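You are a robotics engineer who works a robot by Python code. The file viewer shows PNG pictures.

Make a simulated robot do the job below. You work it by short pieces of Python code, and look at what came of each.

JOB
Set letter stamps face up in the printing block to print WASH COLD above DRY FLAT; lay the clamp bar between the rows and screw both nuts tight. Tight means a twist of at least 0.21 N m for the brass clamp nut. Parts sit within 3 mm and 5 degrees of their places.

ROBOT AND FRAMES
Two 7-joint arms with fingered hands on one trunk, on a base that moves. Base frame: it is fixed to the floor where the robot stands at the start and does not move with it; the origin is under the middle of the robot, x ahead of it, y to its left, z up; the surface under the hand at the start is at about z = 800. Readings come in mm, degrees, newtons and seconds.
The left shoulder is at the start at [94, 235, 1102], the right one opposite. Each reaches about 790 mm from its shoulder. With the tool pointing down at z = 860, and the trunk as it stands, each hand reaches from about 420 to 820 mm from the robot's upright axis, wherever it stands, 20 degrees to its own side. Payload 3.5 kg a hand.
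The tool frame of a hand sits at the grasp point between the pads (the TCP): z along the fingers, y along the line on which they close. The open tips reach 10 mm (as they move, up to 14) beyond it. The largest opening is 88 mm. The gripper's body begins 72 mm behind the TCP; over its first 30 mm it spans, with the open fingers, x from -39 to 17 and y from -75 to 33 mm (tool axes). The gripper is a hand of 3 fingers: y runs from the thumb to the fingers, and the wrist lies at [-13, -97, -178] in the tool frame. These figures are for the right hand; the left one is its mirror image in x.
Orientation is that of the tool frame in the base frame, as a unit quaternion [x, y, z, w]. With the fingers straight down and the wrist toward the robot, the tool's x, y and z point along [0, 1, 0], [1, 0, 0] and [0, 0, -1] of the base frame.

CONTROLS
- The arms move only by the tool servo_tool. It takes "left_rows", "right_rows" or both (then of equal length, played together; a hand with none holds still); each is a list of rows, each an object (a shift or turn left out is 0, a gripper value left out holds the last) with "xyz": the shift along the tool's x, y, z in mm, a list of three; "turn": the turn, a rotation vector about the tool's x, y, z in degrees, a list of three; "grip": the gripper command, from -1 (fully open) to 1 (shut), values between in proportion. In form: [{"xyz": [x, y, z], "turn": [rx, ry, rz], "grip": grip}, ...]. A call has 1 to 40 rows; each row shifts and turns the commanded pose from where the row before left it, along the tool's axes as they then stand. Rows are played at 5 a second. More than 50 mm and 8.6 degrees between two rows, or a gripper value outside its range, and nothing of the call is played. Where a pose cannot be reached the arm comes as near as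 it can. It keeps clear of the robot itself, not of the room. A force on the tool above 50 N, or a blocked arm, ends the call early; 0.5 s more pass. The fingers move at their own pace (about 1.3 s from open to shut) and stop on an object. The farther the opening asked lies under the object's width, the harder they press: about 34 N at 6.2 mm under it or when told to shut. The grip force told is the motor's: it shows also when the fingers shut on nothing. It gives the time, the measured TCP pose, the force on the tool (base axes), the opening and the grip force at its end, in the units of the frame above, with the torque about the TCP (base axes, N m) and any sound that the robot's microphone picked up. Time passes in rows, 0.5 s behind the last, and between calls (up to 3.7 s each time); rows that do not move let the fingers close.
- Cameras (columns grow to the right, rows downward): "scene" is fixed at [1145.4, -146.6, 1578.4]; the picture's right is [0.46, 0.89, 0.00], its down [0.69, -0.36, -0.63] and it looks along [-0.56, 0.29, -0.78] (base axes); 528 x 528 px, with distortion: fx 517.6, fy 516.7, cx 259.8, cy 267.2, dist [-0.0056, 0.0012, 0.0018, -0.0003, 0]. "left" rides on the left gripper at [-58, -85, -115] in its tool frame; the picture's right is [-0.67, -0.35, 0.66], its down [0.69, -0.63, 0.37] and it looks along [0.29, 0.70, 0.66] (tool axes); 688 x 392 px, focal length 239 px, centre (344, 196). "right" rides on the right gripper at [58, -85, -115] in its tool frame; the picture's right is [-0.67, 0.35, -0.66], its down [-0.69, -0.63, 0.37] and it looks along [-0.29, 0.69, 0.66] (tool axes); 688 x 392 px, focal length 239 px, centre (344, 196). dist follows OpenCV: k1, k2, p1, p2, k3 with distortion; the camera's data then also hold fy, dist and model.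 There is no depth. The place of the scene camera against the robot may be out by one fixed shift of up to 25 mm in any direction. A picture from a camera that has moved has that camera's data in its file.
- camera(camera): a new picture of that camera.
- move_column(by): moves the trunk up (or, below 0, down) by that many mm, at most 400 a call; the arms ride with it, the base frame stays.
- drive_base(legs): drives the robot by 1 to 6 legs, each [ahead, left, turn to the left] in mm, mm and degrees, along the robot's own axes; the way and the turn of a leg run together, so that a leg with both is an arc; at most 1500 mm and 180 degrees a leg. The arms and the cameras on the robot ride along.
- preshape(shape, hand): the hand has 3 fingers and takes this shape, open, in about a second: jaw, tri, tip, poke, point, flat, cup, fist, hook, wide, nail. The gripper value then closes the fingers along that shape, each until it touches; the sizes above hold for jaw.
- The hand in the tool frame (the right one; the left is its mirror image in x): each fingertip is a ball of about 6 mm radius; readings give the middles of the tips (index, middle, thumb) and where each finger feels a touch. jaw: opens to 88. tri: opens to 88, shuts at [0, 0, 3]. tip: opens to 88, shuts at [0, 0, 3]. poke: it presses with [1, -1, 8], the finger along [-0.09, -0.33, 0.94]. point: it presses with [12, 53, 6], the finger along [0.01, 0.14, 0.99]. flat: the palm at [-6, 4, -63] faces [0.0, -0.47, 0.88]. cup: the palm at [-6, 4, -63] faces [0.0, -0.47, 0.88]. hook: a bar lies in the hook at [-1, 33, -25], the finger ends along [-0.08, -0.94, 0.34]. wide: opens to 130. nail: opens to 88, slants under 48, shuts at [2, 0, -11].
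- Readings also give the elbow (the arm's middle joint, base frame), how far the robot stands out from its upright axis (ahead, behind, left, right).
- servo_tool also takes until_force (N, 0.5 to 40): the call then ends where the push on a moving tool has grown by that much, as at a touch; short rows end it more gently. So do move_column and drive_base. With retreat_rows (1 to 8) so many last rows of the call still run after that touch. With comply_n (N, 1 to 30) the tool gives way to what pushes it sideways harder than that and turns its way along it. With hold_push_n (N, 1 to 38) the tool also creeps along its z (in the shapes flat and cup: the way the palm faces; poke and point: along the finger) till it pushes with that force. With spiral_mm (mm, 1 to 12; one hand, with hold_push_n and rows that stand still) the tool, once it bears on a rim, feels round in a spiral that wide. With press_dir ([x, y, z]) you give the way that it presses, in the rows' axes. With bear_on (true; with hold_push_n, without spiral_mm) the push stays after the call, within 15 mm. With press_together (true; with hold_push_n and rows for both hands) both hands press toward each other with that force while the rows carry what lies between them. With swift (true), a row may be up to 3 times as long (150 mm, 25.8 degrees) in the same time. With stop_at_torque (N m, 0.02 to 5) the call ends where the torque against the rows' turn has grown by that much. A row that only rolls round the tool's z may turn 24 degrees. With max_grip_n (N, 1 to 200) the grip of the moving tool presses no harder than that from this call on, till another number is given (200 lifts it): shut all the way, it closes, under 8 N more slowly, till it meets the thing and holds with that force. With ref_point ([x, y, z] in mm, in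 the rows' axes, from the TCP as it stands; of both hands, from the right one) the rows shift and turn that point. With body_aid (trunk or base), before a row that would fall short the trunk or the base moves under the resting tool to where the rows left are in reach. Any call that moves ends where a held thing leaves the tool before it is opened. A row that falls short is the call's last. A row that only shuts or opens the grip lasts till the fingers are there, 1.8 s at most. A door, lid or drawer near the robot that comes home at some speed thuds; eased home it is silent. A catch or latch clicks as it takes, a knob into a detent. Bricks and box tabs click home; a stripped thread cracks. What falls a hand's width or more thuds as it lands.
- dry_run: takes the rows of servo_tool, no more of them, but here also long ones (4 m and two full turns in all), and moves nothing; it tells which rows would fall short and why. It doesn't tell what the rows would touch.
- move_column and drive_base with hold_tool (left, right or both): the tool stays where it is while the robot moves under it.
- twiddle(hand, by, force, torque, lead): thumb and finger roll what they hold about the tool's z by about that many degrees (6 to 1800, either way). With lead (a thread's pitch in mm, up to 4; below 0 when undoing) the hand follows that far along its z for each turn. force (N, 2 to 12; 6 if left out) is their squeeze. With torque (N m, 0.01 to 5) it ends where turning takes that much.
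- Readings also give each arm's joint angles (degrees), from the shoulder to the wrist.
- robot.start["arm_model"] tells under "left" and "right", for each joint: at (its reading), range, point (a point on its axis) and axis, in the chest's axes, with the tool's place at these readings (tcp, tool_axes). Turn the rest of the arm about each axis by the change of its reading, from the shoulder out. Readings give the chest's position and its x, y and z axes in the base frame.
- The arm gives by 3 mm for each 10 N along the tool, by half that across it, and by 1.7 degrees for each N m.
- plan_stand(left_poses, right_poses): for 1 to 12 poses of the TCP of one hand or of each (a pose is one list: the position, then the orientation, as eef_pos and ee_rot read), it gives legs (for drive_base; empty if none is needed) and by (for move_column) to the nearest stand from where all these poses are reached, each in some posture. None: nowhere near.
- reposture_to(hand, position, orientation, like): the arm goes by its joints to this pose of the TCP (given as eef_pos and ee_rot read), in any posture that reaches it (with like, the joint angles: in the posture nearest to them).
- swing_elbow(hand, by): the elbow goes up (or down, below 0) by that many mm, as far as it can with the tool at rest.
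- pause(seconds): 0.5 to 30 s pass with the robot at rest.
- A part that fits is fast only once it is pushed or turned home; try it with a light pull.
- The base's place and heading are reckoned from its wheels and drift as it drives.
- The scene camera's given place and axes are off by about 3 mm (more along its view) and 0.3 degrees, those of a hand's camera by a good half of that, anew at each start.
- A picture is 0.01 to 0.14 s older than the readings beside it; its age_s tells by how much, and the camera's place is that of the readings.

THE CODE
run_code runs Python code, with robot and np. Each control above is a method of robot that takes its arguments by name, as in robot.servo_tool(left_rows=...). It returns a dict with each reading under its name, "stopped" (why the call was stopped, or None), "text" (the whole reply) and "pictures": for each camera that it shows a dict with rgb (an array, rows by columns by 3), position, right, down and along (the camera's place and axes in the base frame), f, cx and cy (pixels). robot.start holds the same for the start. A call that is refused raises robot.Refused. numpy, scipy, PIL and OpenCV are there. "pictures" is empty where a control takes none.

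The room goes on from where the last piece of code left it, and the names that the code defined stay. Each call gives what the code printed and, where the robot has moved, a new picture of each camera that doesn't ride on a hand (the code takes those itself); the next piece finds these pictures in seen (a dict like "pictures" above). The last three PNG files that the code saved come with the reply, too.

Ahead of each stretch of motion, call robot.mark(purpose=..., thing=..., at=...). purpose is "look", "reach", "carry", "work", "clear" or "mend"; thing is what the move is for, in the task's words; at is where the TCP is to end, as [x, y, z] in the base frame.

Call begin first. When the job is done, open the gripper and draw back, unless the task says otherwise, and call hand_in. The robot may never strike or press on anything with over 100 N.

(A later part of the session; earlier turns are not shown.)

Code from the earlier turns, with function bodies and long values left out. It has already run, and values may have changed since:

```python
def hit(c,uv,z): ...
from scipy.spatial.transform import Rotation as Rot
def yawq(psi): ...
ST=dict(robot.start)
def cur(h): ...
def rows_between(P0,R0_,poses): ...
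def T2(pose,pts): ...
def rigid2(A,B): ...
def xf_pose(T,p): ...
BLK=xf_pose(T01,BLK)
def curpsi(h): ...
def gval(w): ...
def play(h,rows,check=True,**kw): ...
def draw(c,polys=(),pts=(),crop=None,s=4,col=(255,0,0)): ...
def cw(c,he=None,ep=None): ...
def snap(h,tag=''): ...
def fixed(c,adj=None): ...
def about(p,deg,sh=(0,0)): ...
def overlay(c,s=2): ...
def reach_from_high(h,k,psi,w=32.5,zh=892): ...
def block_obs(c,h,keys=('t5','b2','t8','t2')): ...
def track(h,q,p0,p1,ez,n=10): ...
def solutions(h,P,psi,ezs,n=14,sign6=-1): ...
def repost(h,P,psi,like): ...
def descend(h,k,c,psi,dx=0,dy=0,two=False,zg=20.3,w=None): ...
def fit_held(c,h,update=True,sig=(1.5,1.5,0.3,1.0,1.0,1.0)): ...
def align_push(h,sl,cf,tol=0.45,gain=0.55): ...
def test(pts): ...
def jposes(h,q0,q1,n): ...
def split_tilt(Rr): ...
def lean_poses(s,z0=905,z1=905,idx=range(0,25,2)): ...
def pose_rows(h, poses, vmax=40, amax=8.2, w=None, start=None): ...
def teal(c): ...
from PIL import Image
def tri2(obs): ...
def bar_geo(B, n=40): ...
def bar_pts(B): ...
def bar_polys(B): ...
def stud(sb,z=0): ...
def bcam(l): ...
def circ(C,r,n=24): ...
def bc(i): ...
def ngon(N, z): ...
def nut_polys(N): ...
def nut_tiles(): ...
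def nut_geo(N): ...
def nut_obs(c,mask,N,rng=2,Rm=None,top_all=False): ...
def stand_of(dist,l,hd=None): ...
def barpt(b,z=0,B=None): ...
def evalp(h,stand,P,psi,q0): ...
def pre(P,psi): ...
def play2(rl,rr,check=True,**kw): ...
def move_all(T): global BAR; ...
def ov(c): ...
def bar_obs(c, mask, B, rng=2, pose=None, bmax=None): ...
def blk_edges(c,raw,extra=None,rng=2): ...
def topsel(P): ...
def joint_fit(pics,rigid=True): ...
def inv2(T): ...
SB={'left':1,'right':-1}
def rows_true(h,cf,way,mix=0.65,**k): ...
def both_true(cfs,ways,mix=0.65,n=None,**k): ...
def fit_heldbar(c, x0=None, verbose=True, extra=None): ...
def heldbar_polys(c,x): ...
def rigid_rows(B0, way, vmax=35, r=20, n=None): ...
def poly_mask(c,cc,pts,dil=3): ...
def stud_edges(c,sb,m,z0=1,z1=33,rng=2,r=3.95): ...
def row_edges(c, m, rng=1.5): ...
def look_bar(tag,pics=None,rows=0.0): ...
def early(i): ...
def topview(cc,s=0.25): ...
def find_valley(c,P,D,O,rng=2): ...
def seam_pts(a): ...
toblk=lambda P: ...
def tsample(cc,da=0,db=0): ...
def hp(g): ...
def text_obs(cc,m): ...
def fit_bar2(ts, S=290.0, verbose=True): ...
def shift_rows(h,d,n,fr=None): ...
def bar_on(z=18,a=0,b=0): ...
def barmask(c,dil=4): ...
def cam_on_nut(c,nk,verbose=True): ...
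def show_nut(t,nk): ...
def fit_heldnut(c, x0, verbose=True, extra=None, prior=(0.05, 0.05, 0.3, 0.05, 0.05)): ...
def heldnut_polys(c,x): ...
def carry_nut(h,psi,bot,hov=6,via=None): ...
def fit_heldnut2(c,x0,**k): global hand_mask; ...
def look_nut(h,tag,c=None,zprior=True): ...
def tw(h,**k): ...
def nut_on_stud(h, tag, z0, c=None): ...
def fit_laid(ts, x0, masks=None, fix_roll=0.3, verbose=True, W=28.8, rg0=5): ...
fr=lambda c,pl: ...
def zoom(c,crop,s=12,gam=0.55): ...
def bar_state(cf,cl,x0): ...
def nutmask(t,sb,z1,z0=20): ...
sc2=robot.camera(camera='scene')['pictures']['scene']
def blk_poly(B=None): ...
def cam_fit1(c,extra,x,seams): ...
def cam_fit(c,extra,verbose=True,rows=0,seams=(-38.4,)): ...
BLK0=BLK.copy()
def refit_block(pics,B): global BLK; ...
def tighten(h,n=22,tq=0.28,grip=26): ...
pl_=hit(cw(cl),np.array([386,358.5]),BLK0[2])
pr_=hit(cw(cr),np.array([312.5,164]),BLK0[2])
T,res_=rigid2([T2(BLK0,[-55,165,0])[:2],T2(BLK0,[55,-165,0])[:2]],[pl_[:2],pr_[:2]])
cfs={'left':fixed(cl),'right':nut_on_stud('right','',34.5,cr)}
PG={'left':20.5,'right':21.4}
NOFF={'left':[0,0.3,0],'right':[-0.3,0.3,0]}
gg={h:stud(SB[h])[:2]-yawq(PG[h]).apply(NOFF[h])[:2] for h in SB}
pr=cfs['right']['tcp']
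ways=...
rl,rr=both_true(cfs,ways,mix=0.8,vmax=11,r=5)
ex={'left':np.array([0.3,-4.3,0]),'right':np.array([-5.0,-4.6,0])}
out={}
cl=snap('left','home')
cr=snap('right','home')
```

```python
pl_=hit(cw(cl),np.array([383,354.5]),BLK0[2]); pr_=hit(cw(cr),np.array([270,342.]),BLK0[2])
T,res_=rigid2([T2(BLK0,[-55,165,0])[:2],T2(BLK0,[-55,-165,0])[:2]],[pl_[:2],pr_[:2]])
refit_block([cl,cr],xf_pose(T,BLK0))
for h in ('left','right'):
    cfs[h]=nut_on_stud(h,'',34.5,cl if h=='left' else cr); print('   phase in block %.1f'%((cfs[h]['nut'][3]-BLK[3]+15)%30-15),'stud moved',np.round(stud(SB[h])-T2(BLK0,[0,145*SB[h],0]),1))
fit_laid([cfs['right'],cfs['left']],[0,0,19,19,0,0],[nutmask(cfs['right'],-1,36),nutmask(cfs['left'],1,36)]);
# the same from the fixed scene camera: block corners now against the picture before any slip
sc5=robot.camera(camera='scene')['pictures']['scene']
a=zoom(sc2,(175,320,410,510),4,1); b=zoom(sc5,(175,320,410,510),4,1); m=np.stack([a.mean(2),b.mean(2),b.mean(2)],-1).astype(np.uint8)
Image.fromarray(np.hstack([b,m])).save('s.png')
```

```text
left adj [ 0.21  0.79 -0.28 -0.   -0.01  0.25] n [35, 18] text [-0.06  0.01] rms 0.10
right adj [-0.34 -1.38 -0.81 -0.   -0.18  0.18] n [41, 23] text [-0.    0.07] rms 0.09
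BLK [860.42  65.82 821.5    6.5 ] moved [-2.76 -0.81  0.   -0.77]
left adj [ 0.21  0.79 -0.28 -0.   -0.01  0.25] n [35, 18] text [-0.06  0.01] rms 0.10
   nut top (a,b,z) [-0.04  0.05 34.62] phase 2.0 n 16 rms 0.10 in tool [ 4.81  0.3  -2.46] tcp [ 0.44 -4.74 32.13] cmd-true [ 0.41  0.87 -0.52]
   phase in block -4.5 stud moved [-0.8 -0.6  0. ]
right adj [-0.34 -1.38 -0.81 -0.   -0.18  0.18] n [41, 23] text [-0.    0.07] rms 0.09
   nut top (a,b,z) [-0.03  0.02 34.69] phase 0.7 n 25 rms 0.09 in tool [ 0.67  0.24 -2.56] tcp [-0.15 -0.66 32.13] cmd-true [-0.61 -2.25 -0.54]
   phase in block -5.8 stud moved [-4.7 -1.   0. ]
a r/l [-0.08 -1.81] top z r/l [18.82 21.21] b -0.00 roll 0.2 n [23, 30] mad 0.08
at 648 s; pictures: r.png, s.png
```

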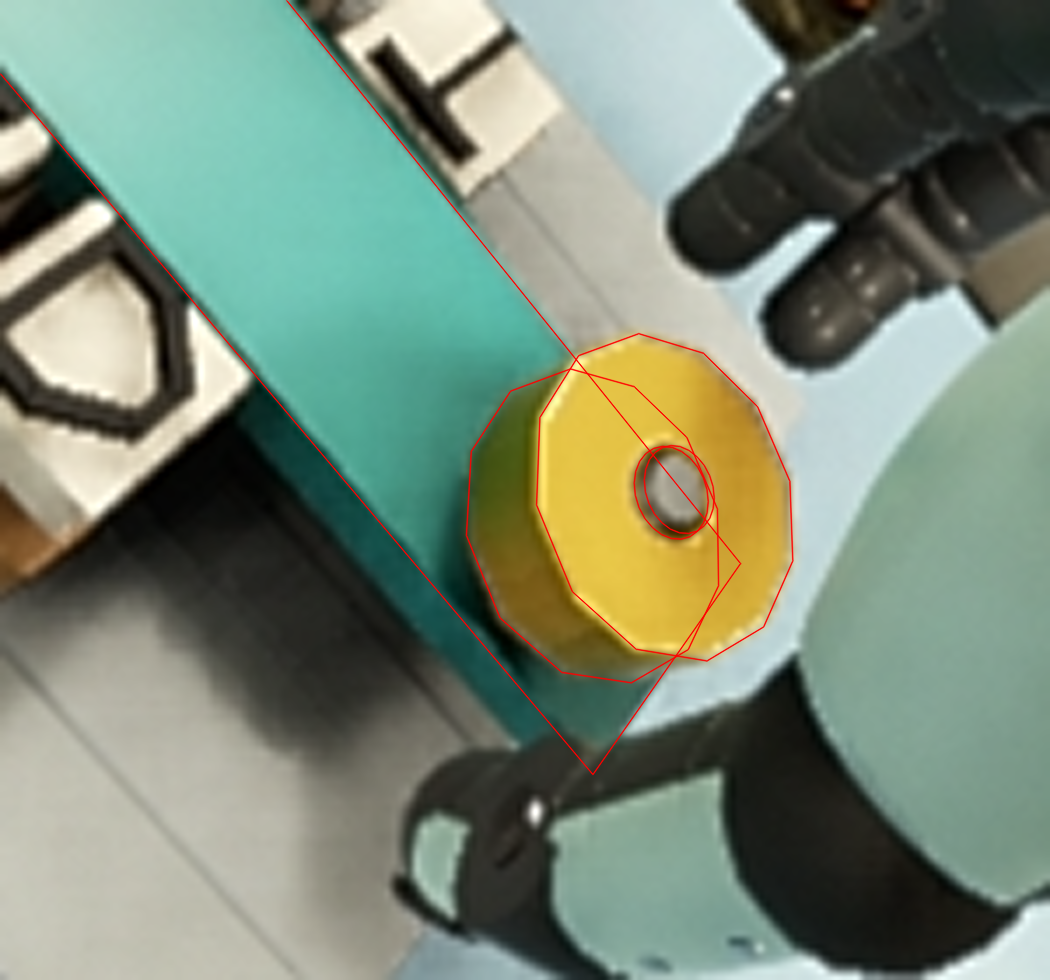

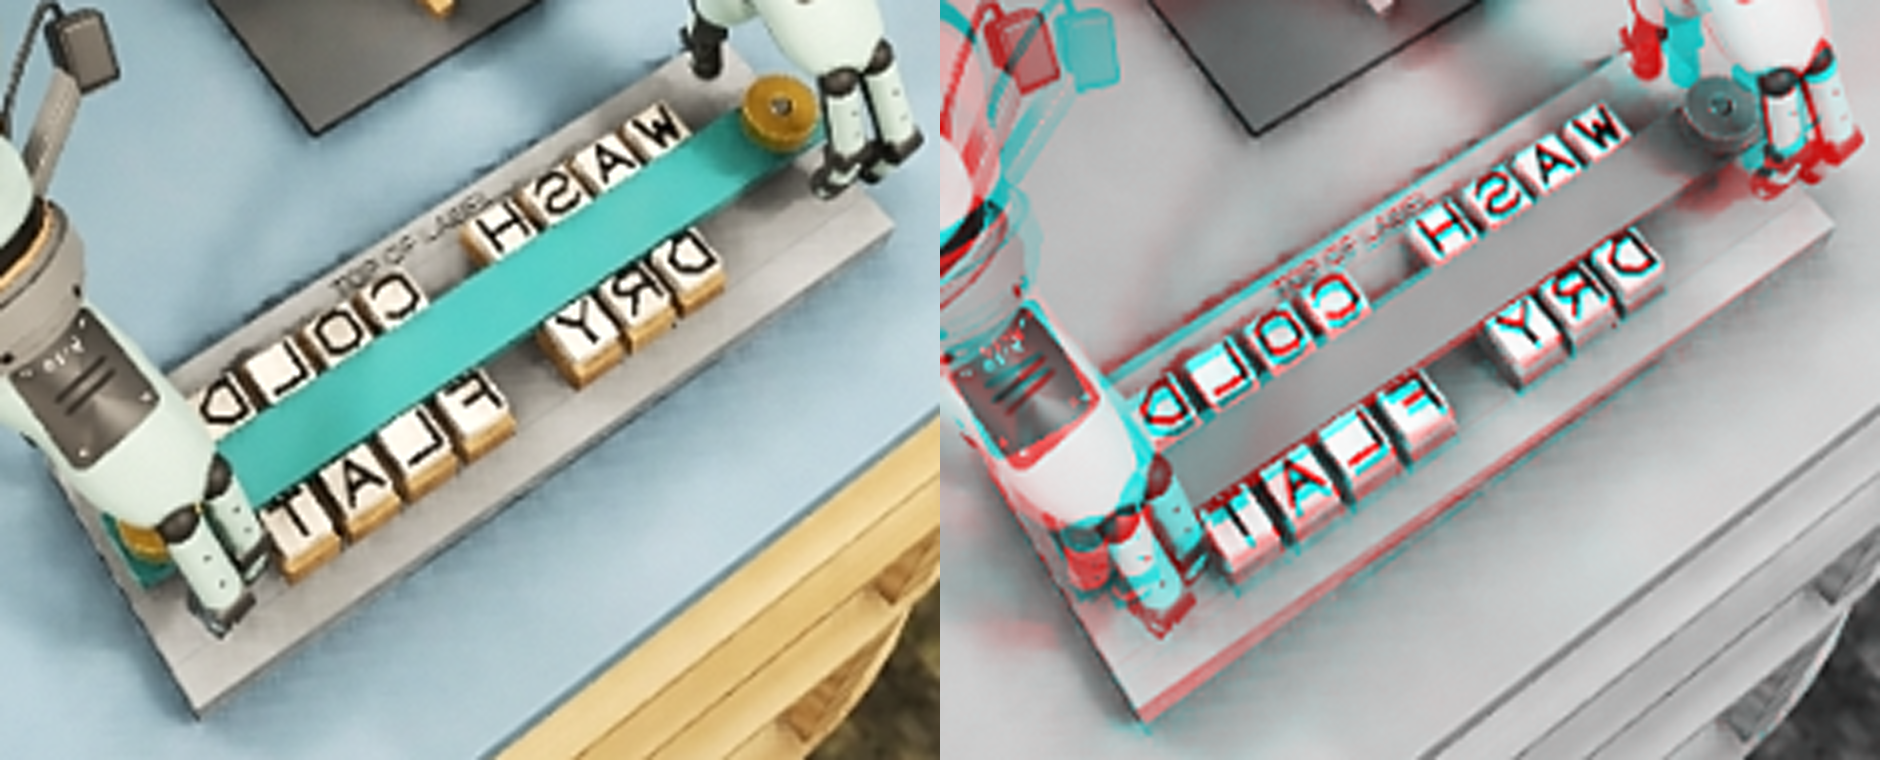

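```python
PG={'left':16.5,'right':15.7}; NOFF={'left':[0.2,0.0,0],'right':[-0.2,0.0,0]}
ways={h:[np.r_[stud(SB[h])[:2]-yawq(PG[h]).apply(NOFF[h])[:2],BLK[2]+31.8,PG[h]]] for h in SB}
rl,rr=both_true(cfs,ways,mix=0.4,vmax=8,n=2); print(np.round([r_['xyz']+r_['turn'] for r_ in rl+rr],1))
play2(rl+[{'grip':1}],rr+[{'grip':1}],check=False,max_grip_n=16)
dl=np.array([0.8,0.8,0]); dr=np.array([6.8,1.2,0])
play2(shift_rows('left',dl,4)+[{}]*3,shift_rows('right',dr,4)+[{}]*3,check=False)
cl=snap('left','home 2'); cr=snap('right','home 2'); refit_block([cl,cr],BLK0*0.7+BLK*0.3)
for h in ('right','left'):
    cfs[h]=nut_on_stud(h,'',34.5,cl if h=='left' else cr); print('   phase in block %.1f'%((cfs[h]['nut'][3]-BLK[3]+15)%30-15),'stud moved',np.round(stud(SB[h])-T2(BLK0,[0,145*SB[h],0]),1))
```

```text
[[ 2.1  0.   0.1  0.2 -0.3 -0.5]
 [ 2.1  0.1  0.1  0.   0.  -0.5]
 [ 0.8  0.4  0.1 -0.1 -0.5  0.4]
 [ 0.8  0.4  0.1  0.   0.   0.4]]
left t 650.8 stop None pos [843.8 209.5 853.2] psi 16.42 tilt [-0.23 -0.11] F [1.3, -0.3, 0.5] w 22.6 gf 15.9 q [ 98  33 -92  50  88 -61  76] elb [ 485  301 1099]
right t 650.8 stop None pos [876.4 -79.9 853.2] psi 15.94 tilt [-0.14 -0.18] F [2.0, -0.2, 0.1] w 24.0 gf 11.5 q [ 79  32 -47  52  70 -71  44] elb [ 538 -270 1022]
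   | left_touch: [[-7.2, 12.4, 5.1], [6.0, 13.9, 3.1], [-0.3, -15.6, 2.0]] | right_touch: [[6.0, 14.1, 3.0], [-5.3, 13.6, 2.8], [0.3, -15.3, 1.8]] | left joints allow a turn about the tool's z of: [50.0, -30.0] | right joints allow a turn about the tool's z of: [50.0, -30.0]
left t 652.6 stop None pos [844.3 209.4 853.5] psi 16.42 tilt [-0.32 -0.05] F [-0.3, -0.8, 0.1] w 21.3 gf 16.2 q [ 98  32 -92  48  88 -61  75] elb [ 487  297 1098]
right t 652.6 stop None pos [882.8 -78.5 853.5] psi 15.94 tilt [-0.23 -0.11] F [-7.3, -2.6, 1.0] w 21.4 gf 15.8 q [ 80  31 -47  48  70 -70  41] elb [ 537 -260 1028]
   | left_mean force: [-1.26, -0.92, -0.06] | left_touch: [[-7.6, 12.9, 2.9], [7.4, 13.7, 2.2], [-0.9, -14.3, 2.2]] | right_mean force: [-7.24, -2.83, 0.77] | right_touch: [[7.0, 11.7, 3.0], [-5.1, 10.1, 1.4], [0.2, -18.0, 1.9]] | left joints allow a turn about the tool's z of: [50.0, -30.0] | right joints allow a turn about the tool's z of: [50.0, -30.0]
left adj [-0.07  0.2   0.13  0.02  0.01 -0.04] n [38, 17] text [-0.03  0.01] rms 0.10
right adj [-0.25 -0.21  0.32  0.02 -0.15 -0.01] n [43, 23] text [-0.01  0.07] rms 0.07
BLK [862.29  66.16 821.5    6.73] moved [-0.89 -0.47 -0.   -0.54]
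right adj [-0.25 -0.21  0.32  0.02 -0.15 -0.01] n [43, 23] text [-0.01  0.07] rms 0.07
   nut top (a,b,z) [-0.02 -0.02 34.7 ] phase 2.2 n 25 rms 0.10 in tool [ 2.26 -2.66 -3.03] tcp [ 2.97 -1.83 31.68] cmd-true [ 0.97  0.89 -0.16]
   phase in block -4.6 stud moved [-2.2 -0.6 -0. ]
left adj [-0.07  0.2   0.13  0.02  0.01 -0.04] n [38, 17] text [-0.03  0.01] rms 0.10
   nut top (a,b,z) [-0.04  0.03 34.47] phase 1.9 n 19 rms 0.11 in tool [ 0.93 -0.56 -2.85] tcp [ 0.64 -0.8  31.62] cmd-true [-1.01  1.23  0.04]
   phase in block -4.9 stud moved [ 0.5 -0.3 -0. ]
at 653 s; pictures: scene, r.png
```

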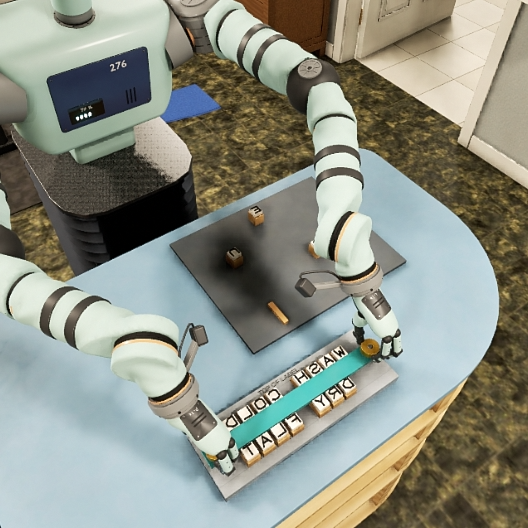

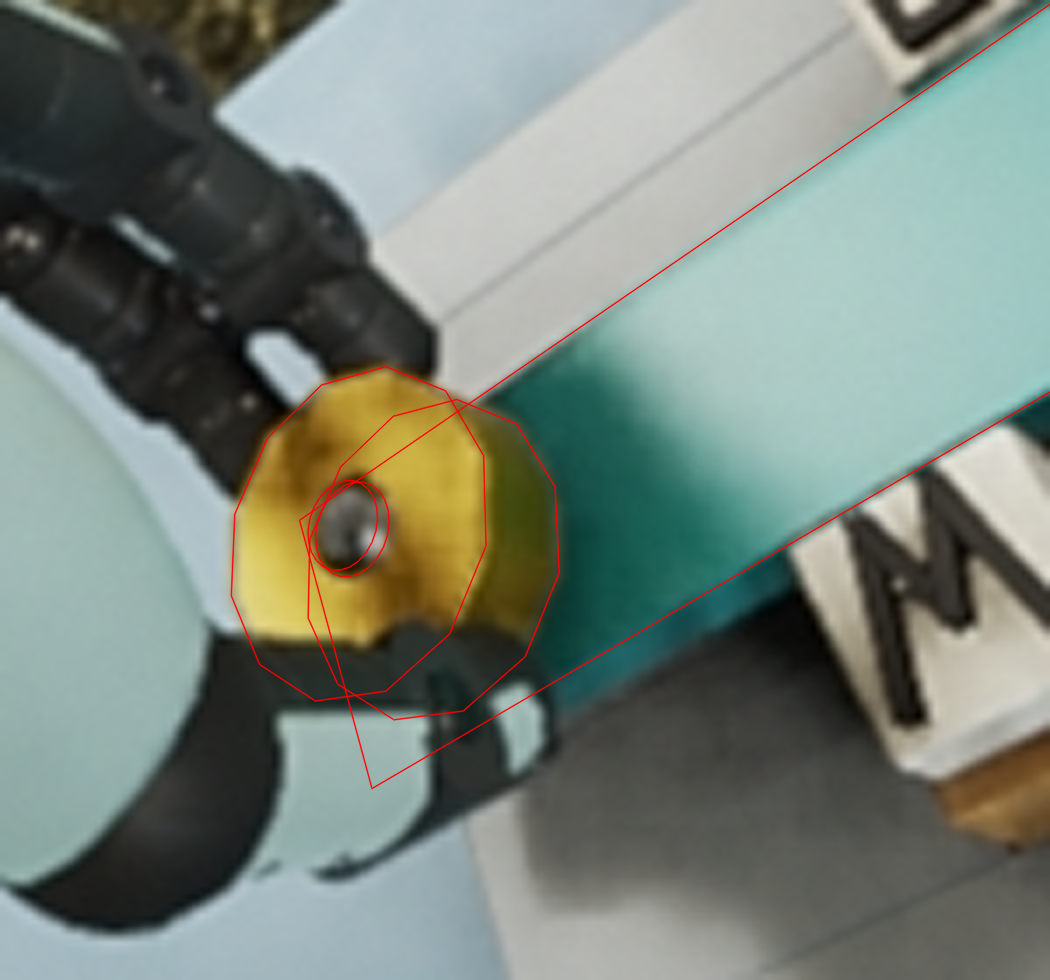

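```python
import inspect
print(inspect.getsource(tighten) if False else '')
robot.mark(purpose='clear', thing='right clamp nut', at=[883,-78.5,853.5])
r=play('right',[{'grip':gval(52)}],check=False)
print(r['text'][:1500] if isinstance(r,dict) else r)
from PIL import Image
for c in ['left','right']:
    p=robot.camera(camera=c)
    Image.fromarray(p['pictures'][c]['rgb']).resize((1376,784)).save(f'/tmp/fin_{c}.png')
```

```text
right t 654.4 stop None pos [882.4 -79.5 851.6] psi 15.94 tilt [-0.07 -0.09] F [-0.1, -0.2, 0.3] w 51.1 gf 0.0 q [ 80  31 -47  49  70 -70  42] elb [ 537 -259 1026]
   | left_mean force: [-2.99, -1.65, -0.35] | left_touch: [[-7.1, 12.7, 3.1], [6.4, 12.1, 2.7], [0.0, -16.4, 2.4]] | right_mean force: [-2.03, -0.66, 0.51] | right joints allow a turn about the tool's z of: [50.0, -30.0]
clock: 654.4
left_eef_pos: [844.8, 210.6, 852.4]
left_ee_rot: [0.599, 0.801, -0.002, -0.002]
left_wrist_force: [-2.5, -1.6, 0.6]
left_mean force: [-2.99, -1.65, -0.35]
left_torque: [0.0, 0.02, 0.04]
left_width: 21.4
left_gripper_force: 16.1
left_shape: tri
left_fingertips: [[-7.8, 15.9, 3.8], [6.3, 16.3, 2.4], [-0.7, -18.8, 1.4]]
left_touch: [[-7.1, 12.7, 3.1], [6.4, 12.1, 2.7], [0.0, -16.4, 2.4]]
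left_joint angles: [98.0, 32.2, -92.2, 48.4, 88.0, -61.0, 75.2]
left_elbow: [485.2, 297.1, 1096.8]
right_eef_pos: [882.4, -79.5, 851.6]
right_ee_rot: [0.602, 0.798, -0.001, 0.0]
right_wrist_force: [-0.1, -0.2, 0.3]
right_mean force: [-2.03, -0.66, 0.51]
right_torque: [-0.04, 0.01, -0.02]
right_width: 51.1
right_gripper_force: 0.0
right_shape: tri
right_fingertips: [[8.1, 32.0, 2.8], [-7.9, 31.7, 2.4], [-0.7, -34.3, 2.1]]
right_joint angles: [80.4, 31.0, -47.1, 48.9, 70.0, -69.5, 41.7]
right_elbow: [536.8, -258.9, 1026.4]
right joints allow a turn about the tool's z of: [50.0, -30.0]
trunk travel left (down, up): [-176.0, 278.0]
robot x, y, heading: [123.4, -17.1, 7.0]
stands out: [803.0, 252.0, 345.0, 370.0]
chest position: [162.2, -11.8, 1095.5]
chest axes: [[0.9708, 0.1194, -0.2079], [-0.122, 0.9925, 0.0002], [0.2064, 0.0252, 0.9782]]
at 654 s; pictures: scene, fin_left.png, fin_right.png
```

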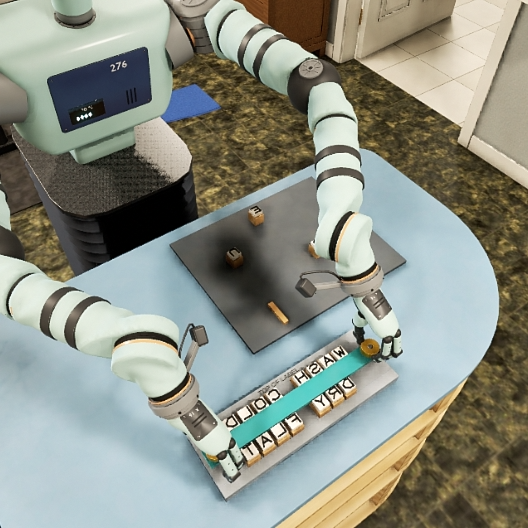

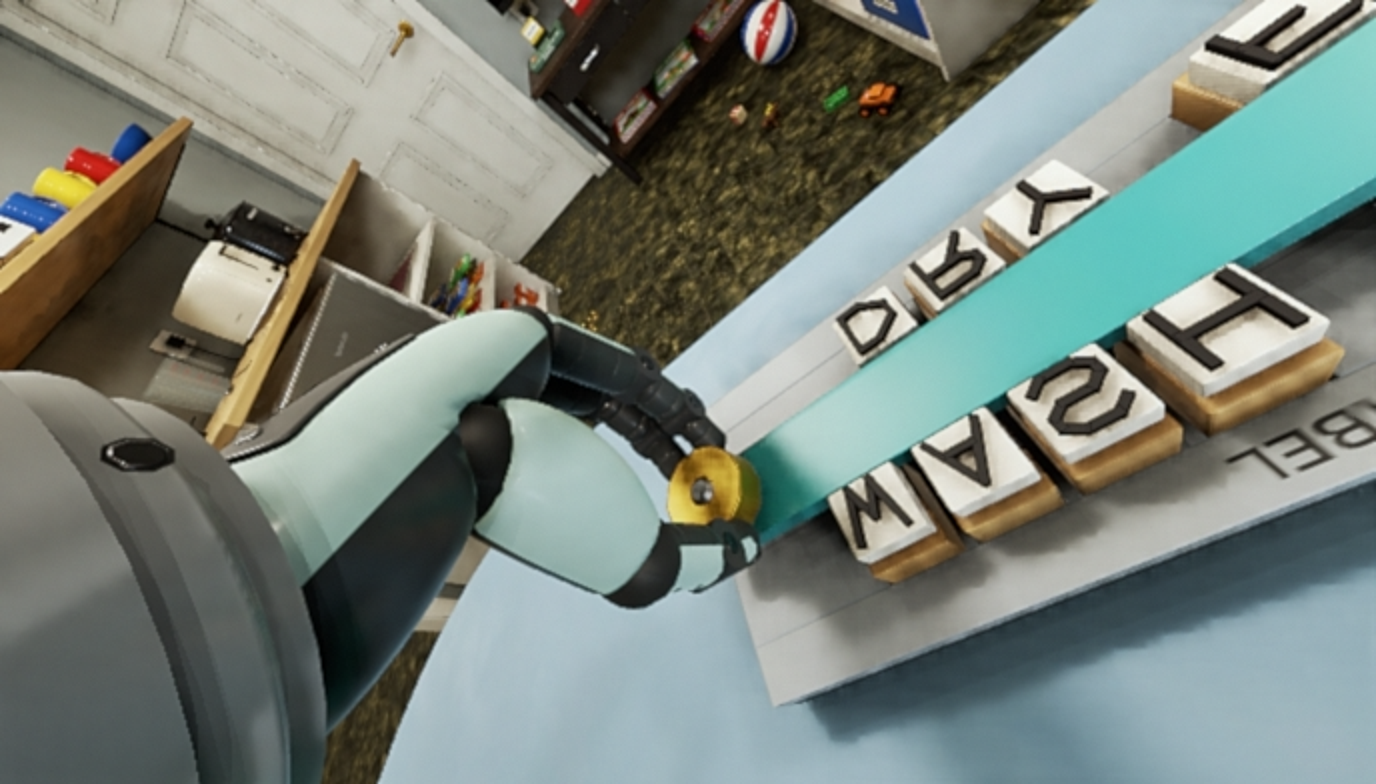

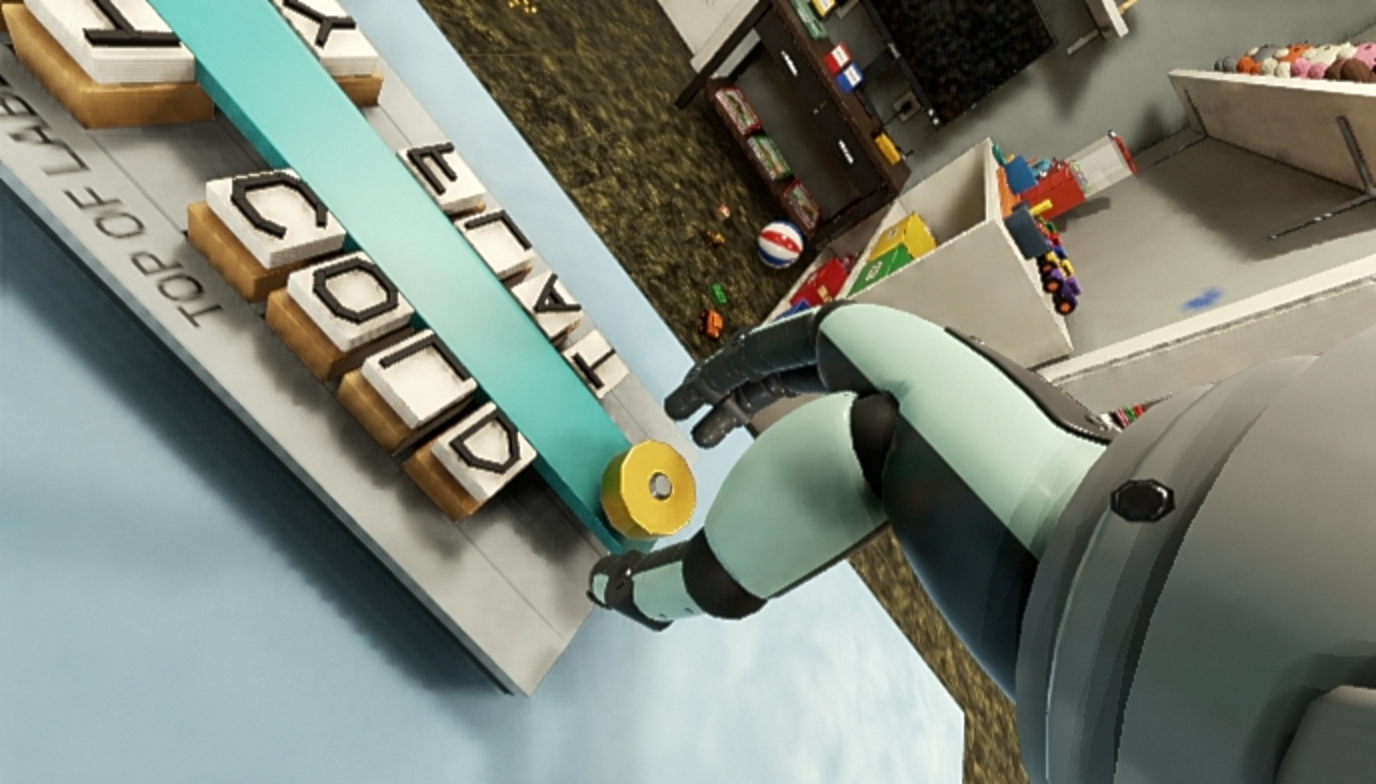

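```python
s0=robot.start['pictures']['scene']['rgb']
s1=robot.camera(camera='scene')['pictures']['scene']['rgb']
a=Image.fromarray(s0).crop((150,150,430,510)).resize((840,1080),Image.LANCZOS)
b=Image.fromarray(s1).crop((150,150,430,510)).resize((840,1080),Image.LANCZOS)
o=Image.new('RGB',(1680,1080)); o.paste(a,(0,0)); o.paste(b,(840,0)); o.save('/tmp/cmp.png')
import dis
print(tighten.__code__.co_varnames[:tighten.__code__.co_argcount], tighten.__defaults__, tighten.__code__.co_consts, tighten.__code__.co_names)
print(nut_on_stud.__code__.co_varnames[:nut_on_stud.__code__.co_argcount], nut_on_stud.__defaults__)
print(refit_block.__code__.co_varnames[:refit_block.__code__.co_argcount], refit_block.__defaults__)
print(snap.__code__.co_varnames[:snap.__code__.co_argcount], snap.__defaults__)
print(BLK, BLK0)
```

```text
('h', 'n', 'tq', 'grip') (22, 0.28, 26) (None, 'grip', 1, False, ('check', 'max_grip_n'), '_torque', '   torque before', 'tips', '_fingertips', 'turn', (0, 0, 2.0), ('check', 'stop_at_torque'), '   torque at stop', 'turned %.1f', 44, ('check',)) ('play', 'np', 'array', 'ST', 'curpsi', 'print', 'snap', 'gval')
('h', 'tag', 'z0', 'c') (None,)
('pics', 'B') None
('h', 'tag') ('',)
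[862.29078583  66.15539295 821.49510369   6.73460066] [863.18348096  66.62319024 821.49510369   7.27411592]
at 654 s; pictures: cmp.png
```

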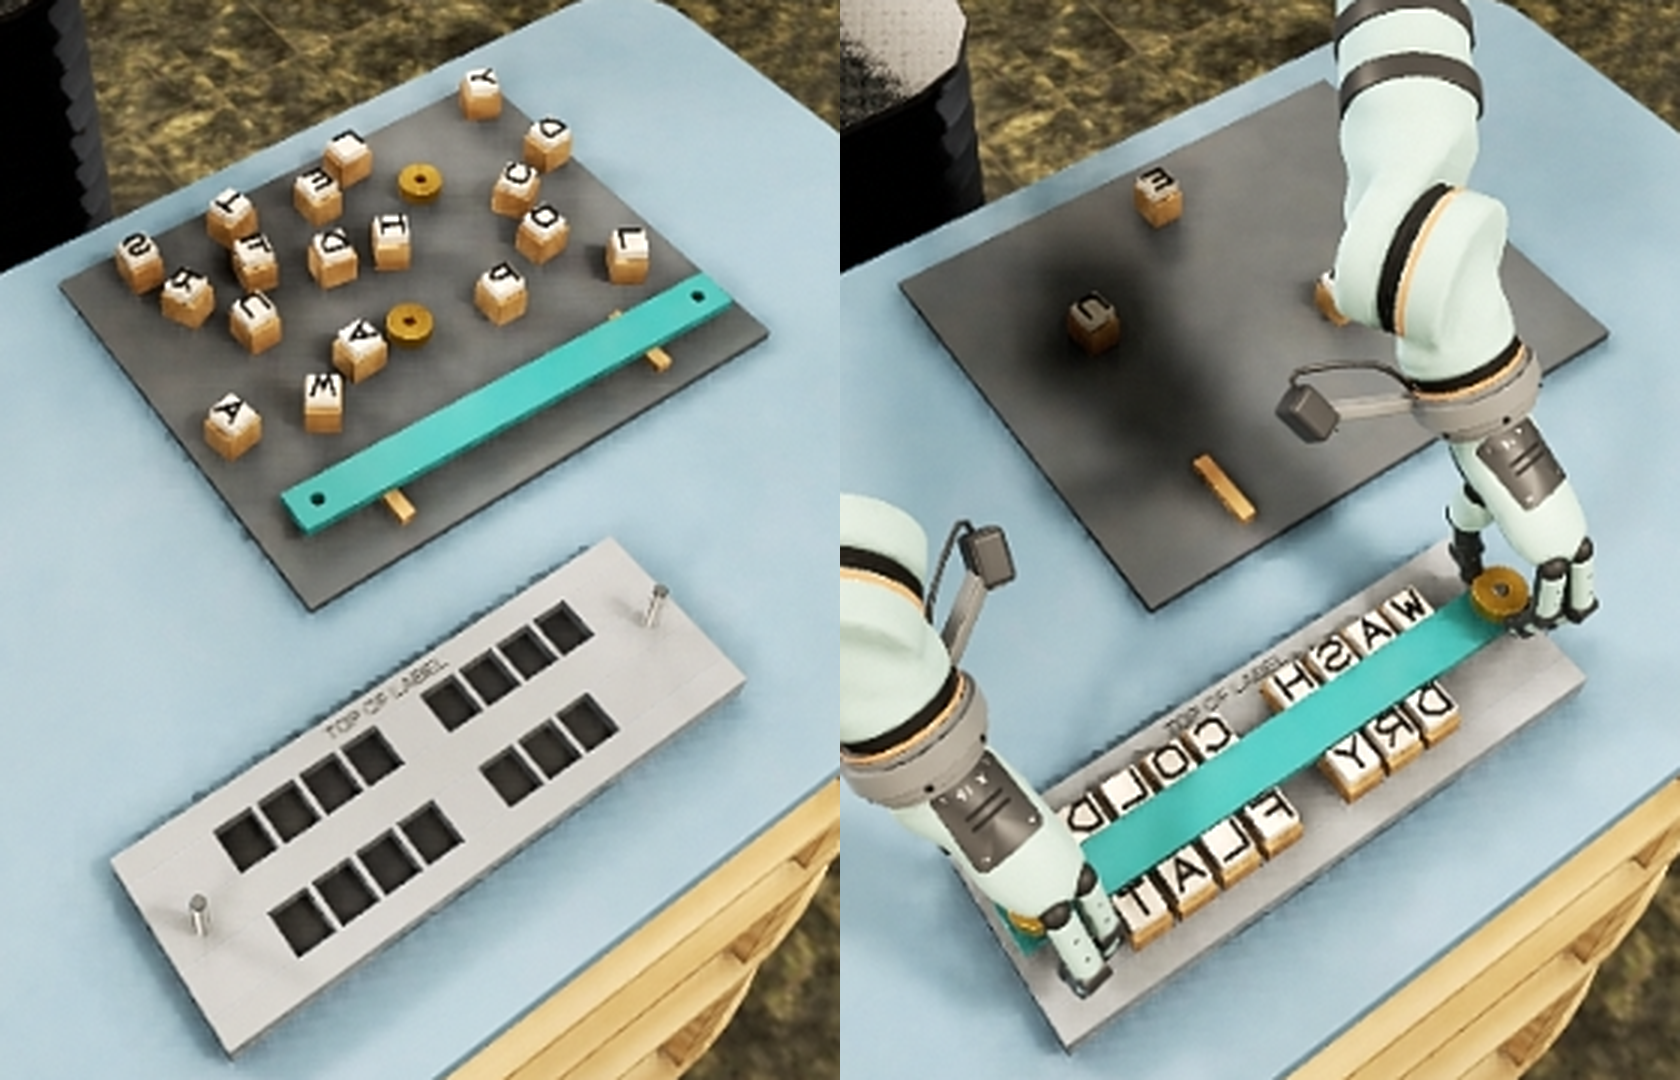

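```python
T=[];F=[]
for i in range(8):
    p=robot.camera(camera='left')
    if 'left_torque' in p: T.append(p['left_torque']); F.append(p['left_wrist_force'])
print(list(p.keys())[:40])
if T: print(np.mean(T,0),np.std(T,0),np.mean(F,0))
cl=snap('left','fl'); cr=snap('right','fr')
try:
    out=refit_block([cl,cr],BLK); print(out)
except Exception as e:
    import traceback; traceback.print_exc()
```

```text
['stopped', 'text', 'taken', 'pictures']
left adj [-0.18  1.29  0.7   0.01  0.01 -0.03] n [40, 16] text [-0.05  0.03] rms 0.09
right adj [-0.07 -1.39 -0.87  0.   -0.09  0.06] n [38, 23] text [0.01 0.08] rms 0.10
BLK [862.16  66.61 821.5    6.82] moved [-1.03 -0.01 -0.   -0.46]
None
at 654 s; pictures: scene
```

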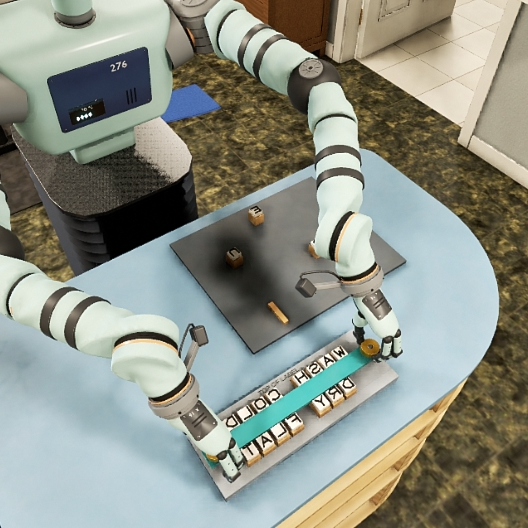

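```python
for h,c in (('left',cl),('right',cr)):
    try:
        o=nut_on_stud(h,'fin',BLK[2]+34.5,c); print(h,o)
    except Exception as e:
        import traceback; traceback.print_exc()
print(ST['left_torque'] if 'left_torque' in ST else ST.keys())
print(stud(1,850),stud(-1,850),cur('left'),cur('right'))
```

```text
Traceback (most recent call last):
  File "code206", line 3, in <module>
    o=nut_on_stud(h,'fin',BLK[2]+34.5,c); print(h,o)
  File "code164", line 8, in nut_on_stud
    cam_fit(c,barmask(c)|poly_mask(c,cc,np.r_[circ(stud(sb,z0+2),16),circ(stud(sb,z0-14),16)],3),seams=(-38.4,)); t=fixed(c); cc=cw(t); m=thumb_poly_mask(c); best=None
                         ~~~~~~~~~^^^^^^^^^^^^^^^^^^^^^^^^^^^^^^^^^^^^^^^^^^^^^^^^^^^^^^^^^^^^^^
  File "code145", line 3, in poly_mask
    cv2.fillConvexPoly(m,cv2.convexHull(np.clip(np.round(proj(cc,pts)),-5000,5000).astype(np.int32)),1)
    ~~~~~~~~~~~~~~~~~~^^^^^^^^^^^^^^^^^^^^^^^^^^^^^^^^^^^^^^^^^^^^^^^^^^^^^^^^^^^^^^^^^^^^^^^^^^^^^^^^^
cv2.error: OpenCV(4.12.0) /io/opencv/modules/imgproc/src/drawing.cpp:2404: error: (-215:Assertion failed) points.checkVector(2, CV_32S) >= 0 in function 'fillConvexPoly'

Traceback (most recent call last):
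  File "code206", line 3, in <module>
    o=nut_on_stud(h,'fin',BLK[2]+34.5,c); print(h,o)
  File "code164", line 8, in nut_on_stud
    cam_fit(c,barmask(c)|poly_mask(c,cc,np.r_[circ(stud(sb,z0+2),16),circ(stud(sb,z0-14),16)],3),seams=(-38.4,)); t=fixed(c); cc=cw(t); m=thumb_poly_mask(c); best=None
                         ~~~~~~~~~^^^^^^^^^^^^^^^^^^^^^^^^^^^^^^^^^^^^^^^^^^^^^^^^^^^^^^^^^^^^^^
  File "code145", line 3, in poly_mask
    cv2.fillConvexPoly(m,cv2.convexHull(np.clip(np.round(proj(cc,pts)),-5000,5000).astype(np.int32)),1)
    ~~~~~~~~~~~~~~~~~~^^^^^^^^^^^^^^^^^^^^^^^^^^^^^^^^^^^^^^^^^^^^^^^^^^^^^^^^^^^^^^^^^^^^^^^^^^^^^^^^^
cv2.error: OpenCV(4.12.0) /io/opencv/modules/imgproc/src/drawing.cpp:2404: error: (-215:Assertion failed) points.checkVector(2, CV_32S) >= 0 in function 'fillConvexPoly'

[0.0, 0.02, 0.04]
[ 844.94684396  210.58406017 1671.49510369] [ 879.3675114   -77.36596614 1671.49510369] (array([844.8, 210.6, 852.4]), Rotation.from_matrix(array([[-0.2826841 ,  0.95919673, -0.0055977 ],
                            [ 0.95921272,  0.2826841 , -0.00080767],
                            [ 0.00080767, -0.0055977 , -0.99998401]]))) (array([882.4, -79.5, 851.6]), Rotation.from_matrix(array([[-0.27461822,  0.96155259, -0.00120495],
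                            [ 0.96155259,  0.27461622, -0.00159726],
                            [-0.00120495, -0.00159726, -0.999998  ]])))
at 654 s; pictures: none, as the robot has not moved
```

```python
cl=snap('left','fl'); cr=snap('right','fr')
for h,c in (('left',cl),('right',cr)):
    try:
        o=nut_on_stud(h,'fin',34.5,c); print(h,o)
    except Exception as e:
        import traceback; traceback.print_exc()
```

```text
8628, -0.92634089],
       [ 0.81316936,  0.58202715],
       [ 0.37668628, -0.92634089],
       [ 0.81316936,  0.58202715],
       [ 0.37668628, -0.92634089],
       [ 0.81316936,  0.58202715],
       [ 0.37668628, -0.92634089],
       [ 0.81316936,  0.58202715],
       [ 0.37668628, -0.92634089],
       [ 0.81316936,  0.58202715],
       [ 0.37668628, -0.92634089],
       [ 0.81316936,  0.58202715],
       [ 0.37668628, -0.92634089],
       [ 0.81316936,  0.58202715],
       [ 0.37668628, -0.92634089],
       [ 0.81316936,  0.58202715],
       [ 0.37668628, -0.92634089],
       [ 0.81316936,  0.58202715],
       [ 0.37668628, -0.92634089],
       [ 0.81316936,  0.58202715],
       [ 0.37668628, -0.92634089],
       [ 0.81316936,  0.58202715],
       [ 0.37668628, -0.92634089],
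       [ 0.81316936,  0.58202715],
       [ 0.37668628, -0.92634089],
       [ 0.81316936,  0.58202715],
       [ 0.37668628, -0.92634089],
       [ 0.81316936,  0.58202715],
       [ 0.37668628, -0.92634089],
       [ 0.81316936,  0.58202715],
       [ 0.37668628, -0.92634089],
       [ 0.81316936,  0.58202715],
       [ 0.37668628, -0.92634089],
       [ 0.81316936,  0.58202715],
       [ 0.37668628, -0.92634089],
       [ 0.81316936,  0.58202715],
       [ 0.37668628, -0.92634089],
       [ 0.81316936,  0.58202715],
       [ 0.37668628, -0.92634089],
       [ 0.81316936,  0.58202715]]), array([ True, False,  True, False,  True, False,  True, False,  True, False,  True, False,  True, False,  True, False,  True, False,  True, False,  True, False,  True, False,  True, False,  True,
       False,  True, False,  True, False,  True, False,  True, False,  True, False,  True, False,  True, False,  True, False,  True, False,  True, False,  True, False,  True,  True, False,  True,
       False,  True, False,  True, False,  True, False, False, False, False, False, False, False, False, False, False, False, False, False, False, False, False, False, False, False, False, False,
       False, False, False, False, False, False, False, False, False, False, False, False, False, False, False, False, False, False, False, False,  True, False,  True, False,  True, False,  True,
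       False,  True, False,  True, False, False, False, False, False, False, False, False, False, False, False, False, False, False, False, False, False, False, False, False, False, False, False,
       False, False, False, False, False, False, False, False, False, False, False, False, False, False, False])), 0.5), ((array([[809.62432556, 182.19085333, 821.49510369],
       [809.32759567, 184.67318114, 821.49510369],
       [809.03086578, 187.15550895, 821.49510369],
       [808.73413589, 189.63783676, 821.49510369],
       [808.437406  , 192.12016458, 821.49510369],
       [808.1406761 , 194.60249239, 821.49510369],
       [807.84394621, 197.0848202 , 821.49510369],
       [807.54721632, 199.56714802, 821.49510369],
       [807.25048643, 202.04947583, 821.49510369],
       [806.95375654, 204.53180364, 821.49510369],
       [806.65702665, 207.01413146, 821.49510369],
       [806.36029675, 209.49645927, 821.49510369],
       [806.06356686, 211.97878708, 821.49510369],
       [805.76683697, 214.4611149 , 821.49510369],
       [805.47010708, 216.94344271, 821.49510369],
       [805.17337719, 219.42577052, 821.49510369],
       [838.34777908, -58.09847898, 821.49510369],
       [838.64450897, -60.58080679, 821.49510369],
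       [838.94123886, -63.0631346 , 821.49510369],
       [839.23796876, -65.54546242, 821.49510369],
       [839.53469865, -68.02779023, 821.49510369],
       [839.83142854, -70.51011804, 821.49510369],
       [840.12815843, -72.99244585, 821.49510369],
       [840.42488832, -75.47477367, 821.49510369],
       [840.72161821, -77.95710148, 821.49510369],
       [841.01834811, -80.43942929, 821.49510369],
       [841.315078  , -82.92175711, 821.49510369],
       [841.61180789, -85.40408492, 821.49510369],
       [841.90853778, -87.88641273, 821.49510369],
       [842.20526767, -90.36874055, 821.49510369],
       [842.50199757, -92.85106836, 821.49510369],
       [842.79872746, -95.33339617, 821.49510369],
       [825.17297189,  52.11687592, 821.49510369],
       [824.876242  ,  54.59920374, 821.49510369],
       [824.57951211,  57.08153155, 821.49510369],
       [824.28278221,  59.56385936, 821.49510369],
       [823.98605232,  62.04618717, 821.49510369],
       [823.68932243,  64.52851499, 821.49510369],
       [823.39259254,  67.0108428 , 821.49510369],
       [823.09586265,  69.49317061, 821.49510369],
       [822.79913276,  71.97549843, 821.49510369]]), array([[-174.42289423, -167.79162925],
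       [-181.31689422, -173.49669862],
       [-188.44772223, -179.08874956],
       [-194.53974964, -185.76587062],
       [-200.77881572, -192.41717662],
       [-206.52795171, -199.64170984],
       [-212.33439131, -206.92768958],
       [-220.08303076, -212.50855815],
       [-226.49294542, -219.46362838],
       [-232.56786717, -226.85298526],
       [-239.34149272, -233.70863558],
       [-246.54138102, -240.28785086],
       [-252.70986514, -247.95974561],
       [-258.57706702, -256.0411936 ],
       [-266.19492064, -262.60916534],
       [-272.5105054 , -270.52931706],
       [ 234.11137957,  269.20329312],
       [ 237.01475074,  272.3863595 ],
       [ 239.94656672,  275.50626603],
       [ 242.80885368,  278.65525475],
       [ 245.67052052,  281.7690178 ],
       [ 248.56248201,  284.81888398],
       [ 251.45165731,  287.83620971],
       [ 254.30140058,  290.8556916 ],
       [ 257.0716068 ,  293.91526731],
       [ 259.82649752,  296.95500628],
       [ 262.62557404,  299.919402  ],
       [ 265.44836695,  302.82796146],
       [ 268.23332345,  305.73872662],
       [ 271.00621244,  308.62782296],
       [ 273.76027836,  311.50188227],
       [ 276.56315161,  314.29775445],
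       [  81.83631564,  106.88053949],
       [  77.81165061,  102.65408987],
       [  73.74718069,   98.40688034],
       [  69.76278286,   94.02582422],
       [  65.6757099 ,   89.68170471],
       [  61.54933699,   85.31441837],
       [  57.40192937,   80.90616789],
       [  53.20896727,   76.47928097],
       [  48.99532652,   72.00973937]]), array([[ 0.72933399, -0.68415782],
       [ 0.72933399, -0.68415782],
       [ 0.72933399, -0.68415782],
       [ 0.72933399, -0.68415782],
       [ 0.72933399, -0.68415782],
       [ 0.72933399, -0.68415782],
       [ 0.72933399, -0.68415782],
       [ 0.72933399, -0.68415782],
       [ 0.72933399, -0.68415782],
       [ 0.72933399, -0.68415782],
       [ 0.72933399, -0.68415782],
       [ 0.72933399, -0.68415782],
       [ 0.72933399, -0.68415782],
       [ 0.72933399, -0.68415782],
       [ 0.72933399, -0.68415782],
       [ 0.72933399, -0.68415782],
       [ 0.72933399, -0.68415782],
       [ 0.72933399, -0.68415782],
       [ 0.72933399, -0.68415782],
       [ 0.72933399, -0.68415782],
       [ 0.72933399, -0.68415782],
       [ 0.72933399, -0.68415782],
       [ 0.72933399, -0.68415782],
       [ 0.72933399, -0.68415782],
       [ 0.72933399, -0.68415782],
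       [ 0.72933399, -0.68415782],
       [ 0.72933399, -0.68415782],
       [ 0.72933399, -0.68415782],
       [ 0.72933399, -0.68415782],
       [ 0.72933399, -0.68415782],
       [ 0.72933399, -0.68415782],
       [ 0.72933399, -0.68415782],
       [ 0.72933399, -0.68415782],
       [ 0.72933399, -0.68415782],
       [ 0.72933399, -0.68415782],
       [ 0.72933399, -0.68415782],
       [ 0.72933399, -0.68415782],
       [ 0.72933399, -0.68415782],
       [ 0.72933399, -0.68415782],
       [ 0.72933399, -0.68415782],
       [ 0.72933399, -0.68415782]]), array([False, False, False, False, False, False, False, False, False, False, False, False, False, False, False, False,  True,  True,  True,  True,  True,  True,  True,  True,  True,  True,  True,
        True,  True,  True,  True,  True,  True,  True,  True,  True,  True,  True,  True, False, False])), 0.7)], 'nut': array([-0.03509169, -0.00900594, 34.80196516,  1.21543479])}
at 654 s; pictures: scene, r.png
```

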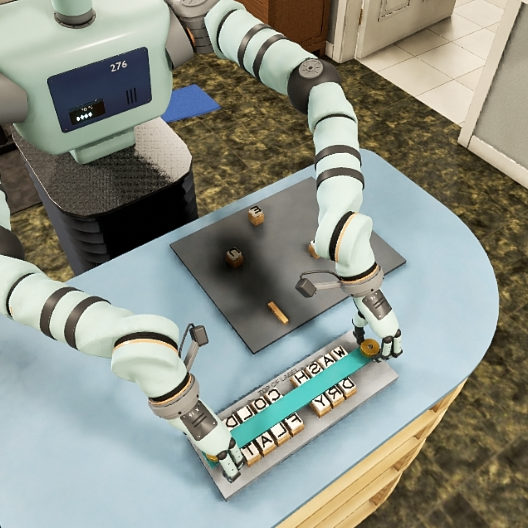

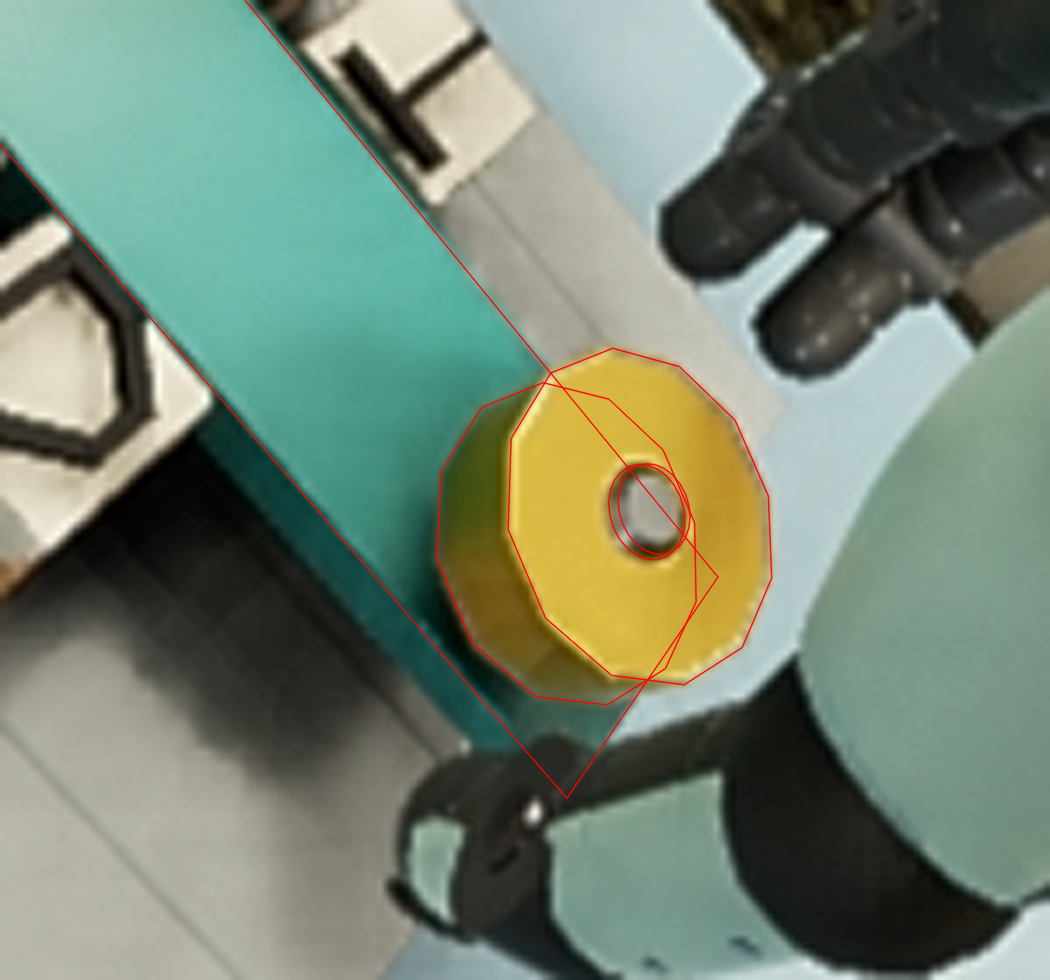

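```python
for h,c in (('left',cl),('right',cr)):
    print(h, c['nut'], 'phase in block %.1f'%(c['nut'][3]-BLK[3]))
```

```text
Traceback (most recent call last):
  File "code208", line 2, in <module>
    print(h, c['nut'], 'phase in block %.1f'%(c['nut'][3]-BLK[3]))
             ~^^^^^^^
KeyError: 'nut'
at 654 s; pictures: none, as the robot has not moved
```

```python
for h,c in (('right',cr),('left',cl)):
    o=nut_on_stud(h,'fin',34.5,c)
    print(h, o['nut'], 'phase in block %.1f'%(o['nut'][3]-BLK[3]))
```

```text
right adj [ 0.06 -1.39 -0.86  0.   -0.05  0.06] n [37, 23] text [0.01 0.07] rms 0.10
   nut top (a,b,z) [-0.04 -0.01 34.8 ] phase 1.2 n 24 rms 0.09 in tool [ 2.28 -3.57 -3.21] tcp [ 3.85 -1.7  31.59] cmd-true [ 0.09  0.4  -0.25]
right [-0.03509169 -0.00900594 34.80196516  1.21543479] phase in block -5.6
left adj [-0.19  1.28  0.69  0.02  0.   -0.03] n [40, 16] text [-0.04  0.02] rms 0.08
   nut top (a,b,z) [-0.03  0.01 34.58] phase 1.6 n 19 rms 0.12 in tool [ 0.56 -1.09 -3.04] tcp [ 1.11 -0.36 31.53] cmd-true [-1.3   0.25 -0.25]
left [-0.03387067  0.00833735 34.57613782  1.57855302] phase in block -5.2
at 654 s; pictures: r.png
```

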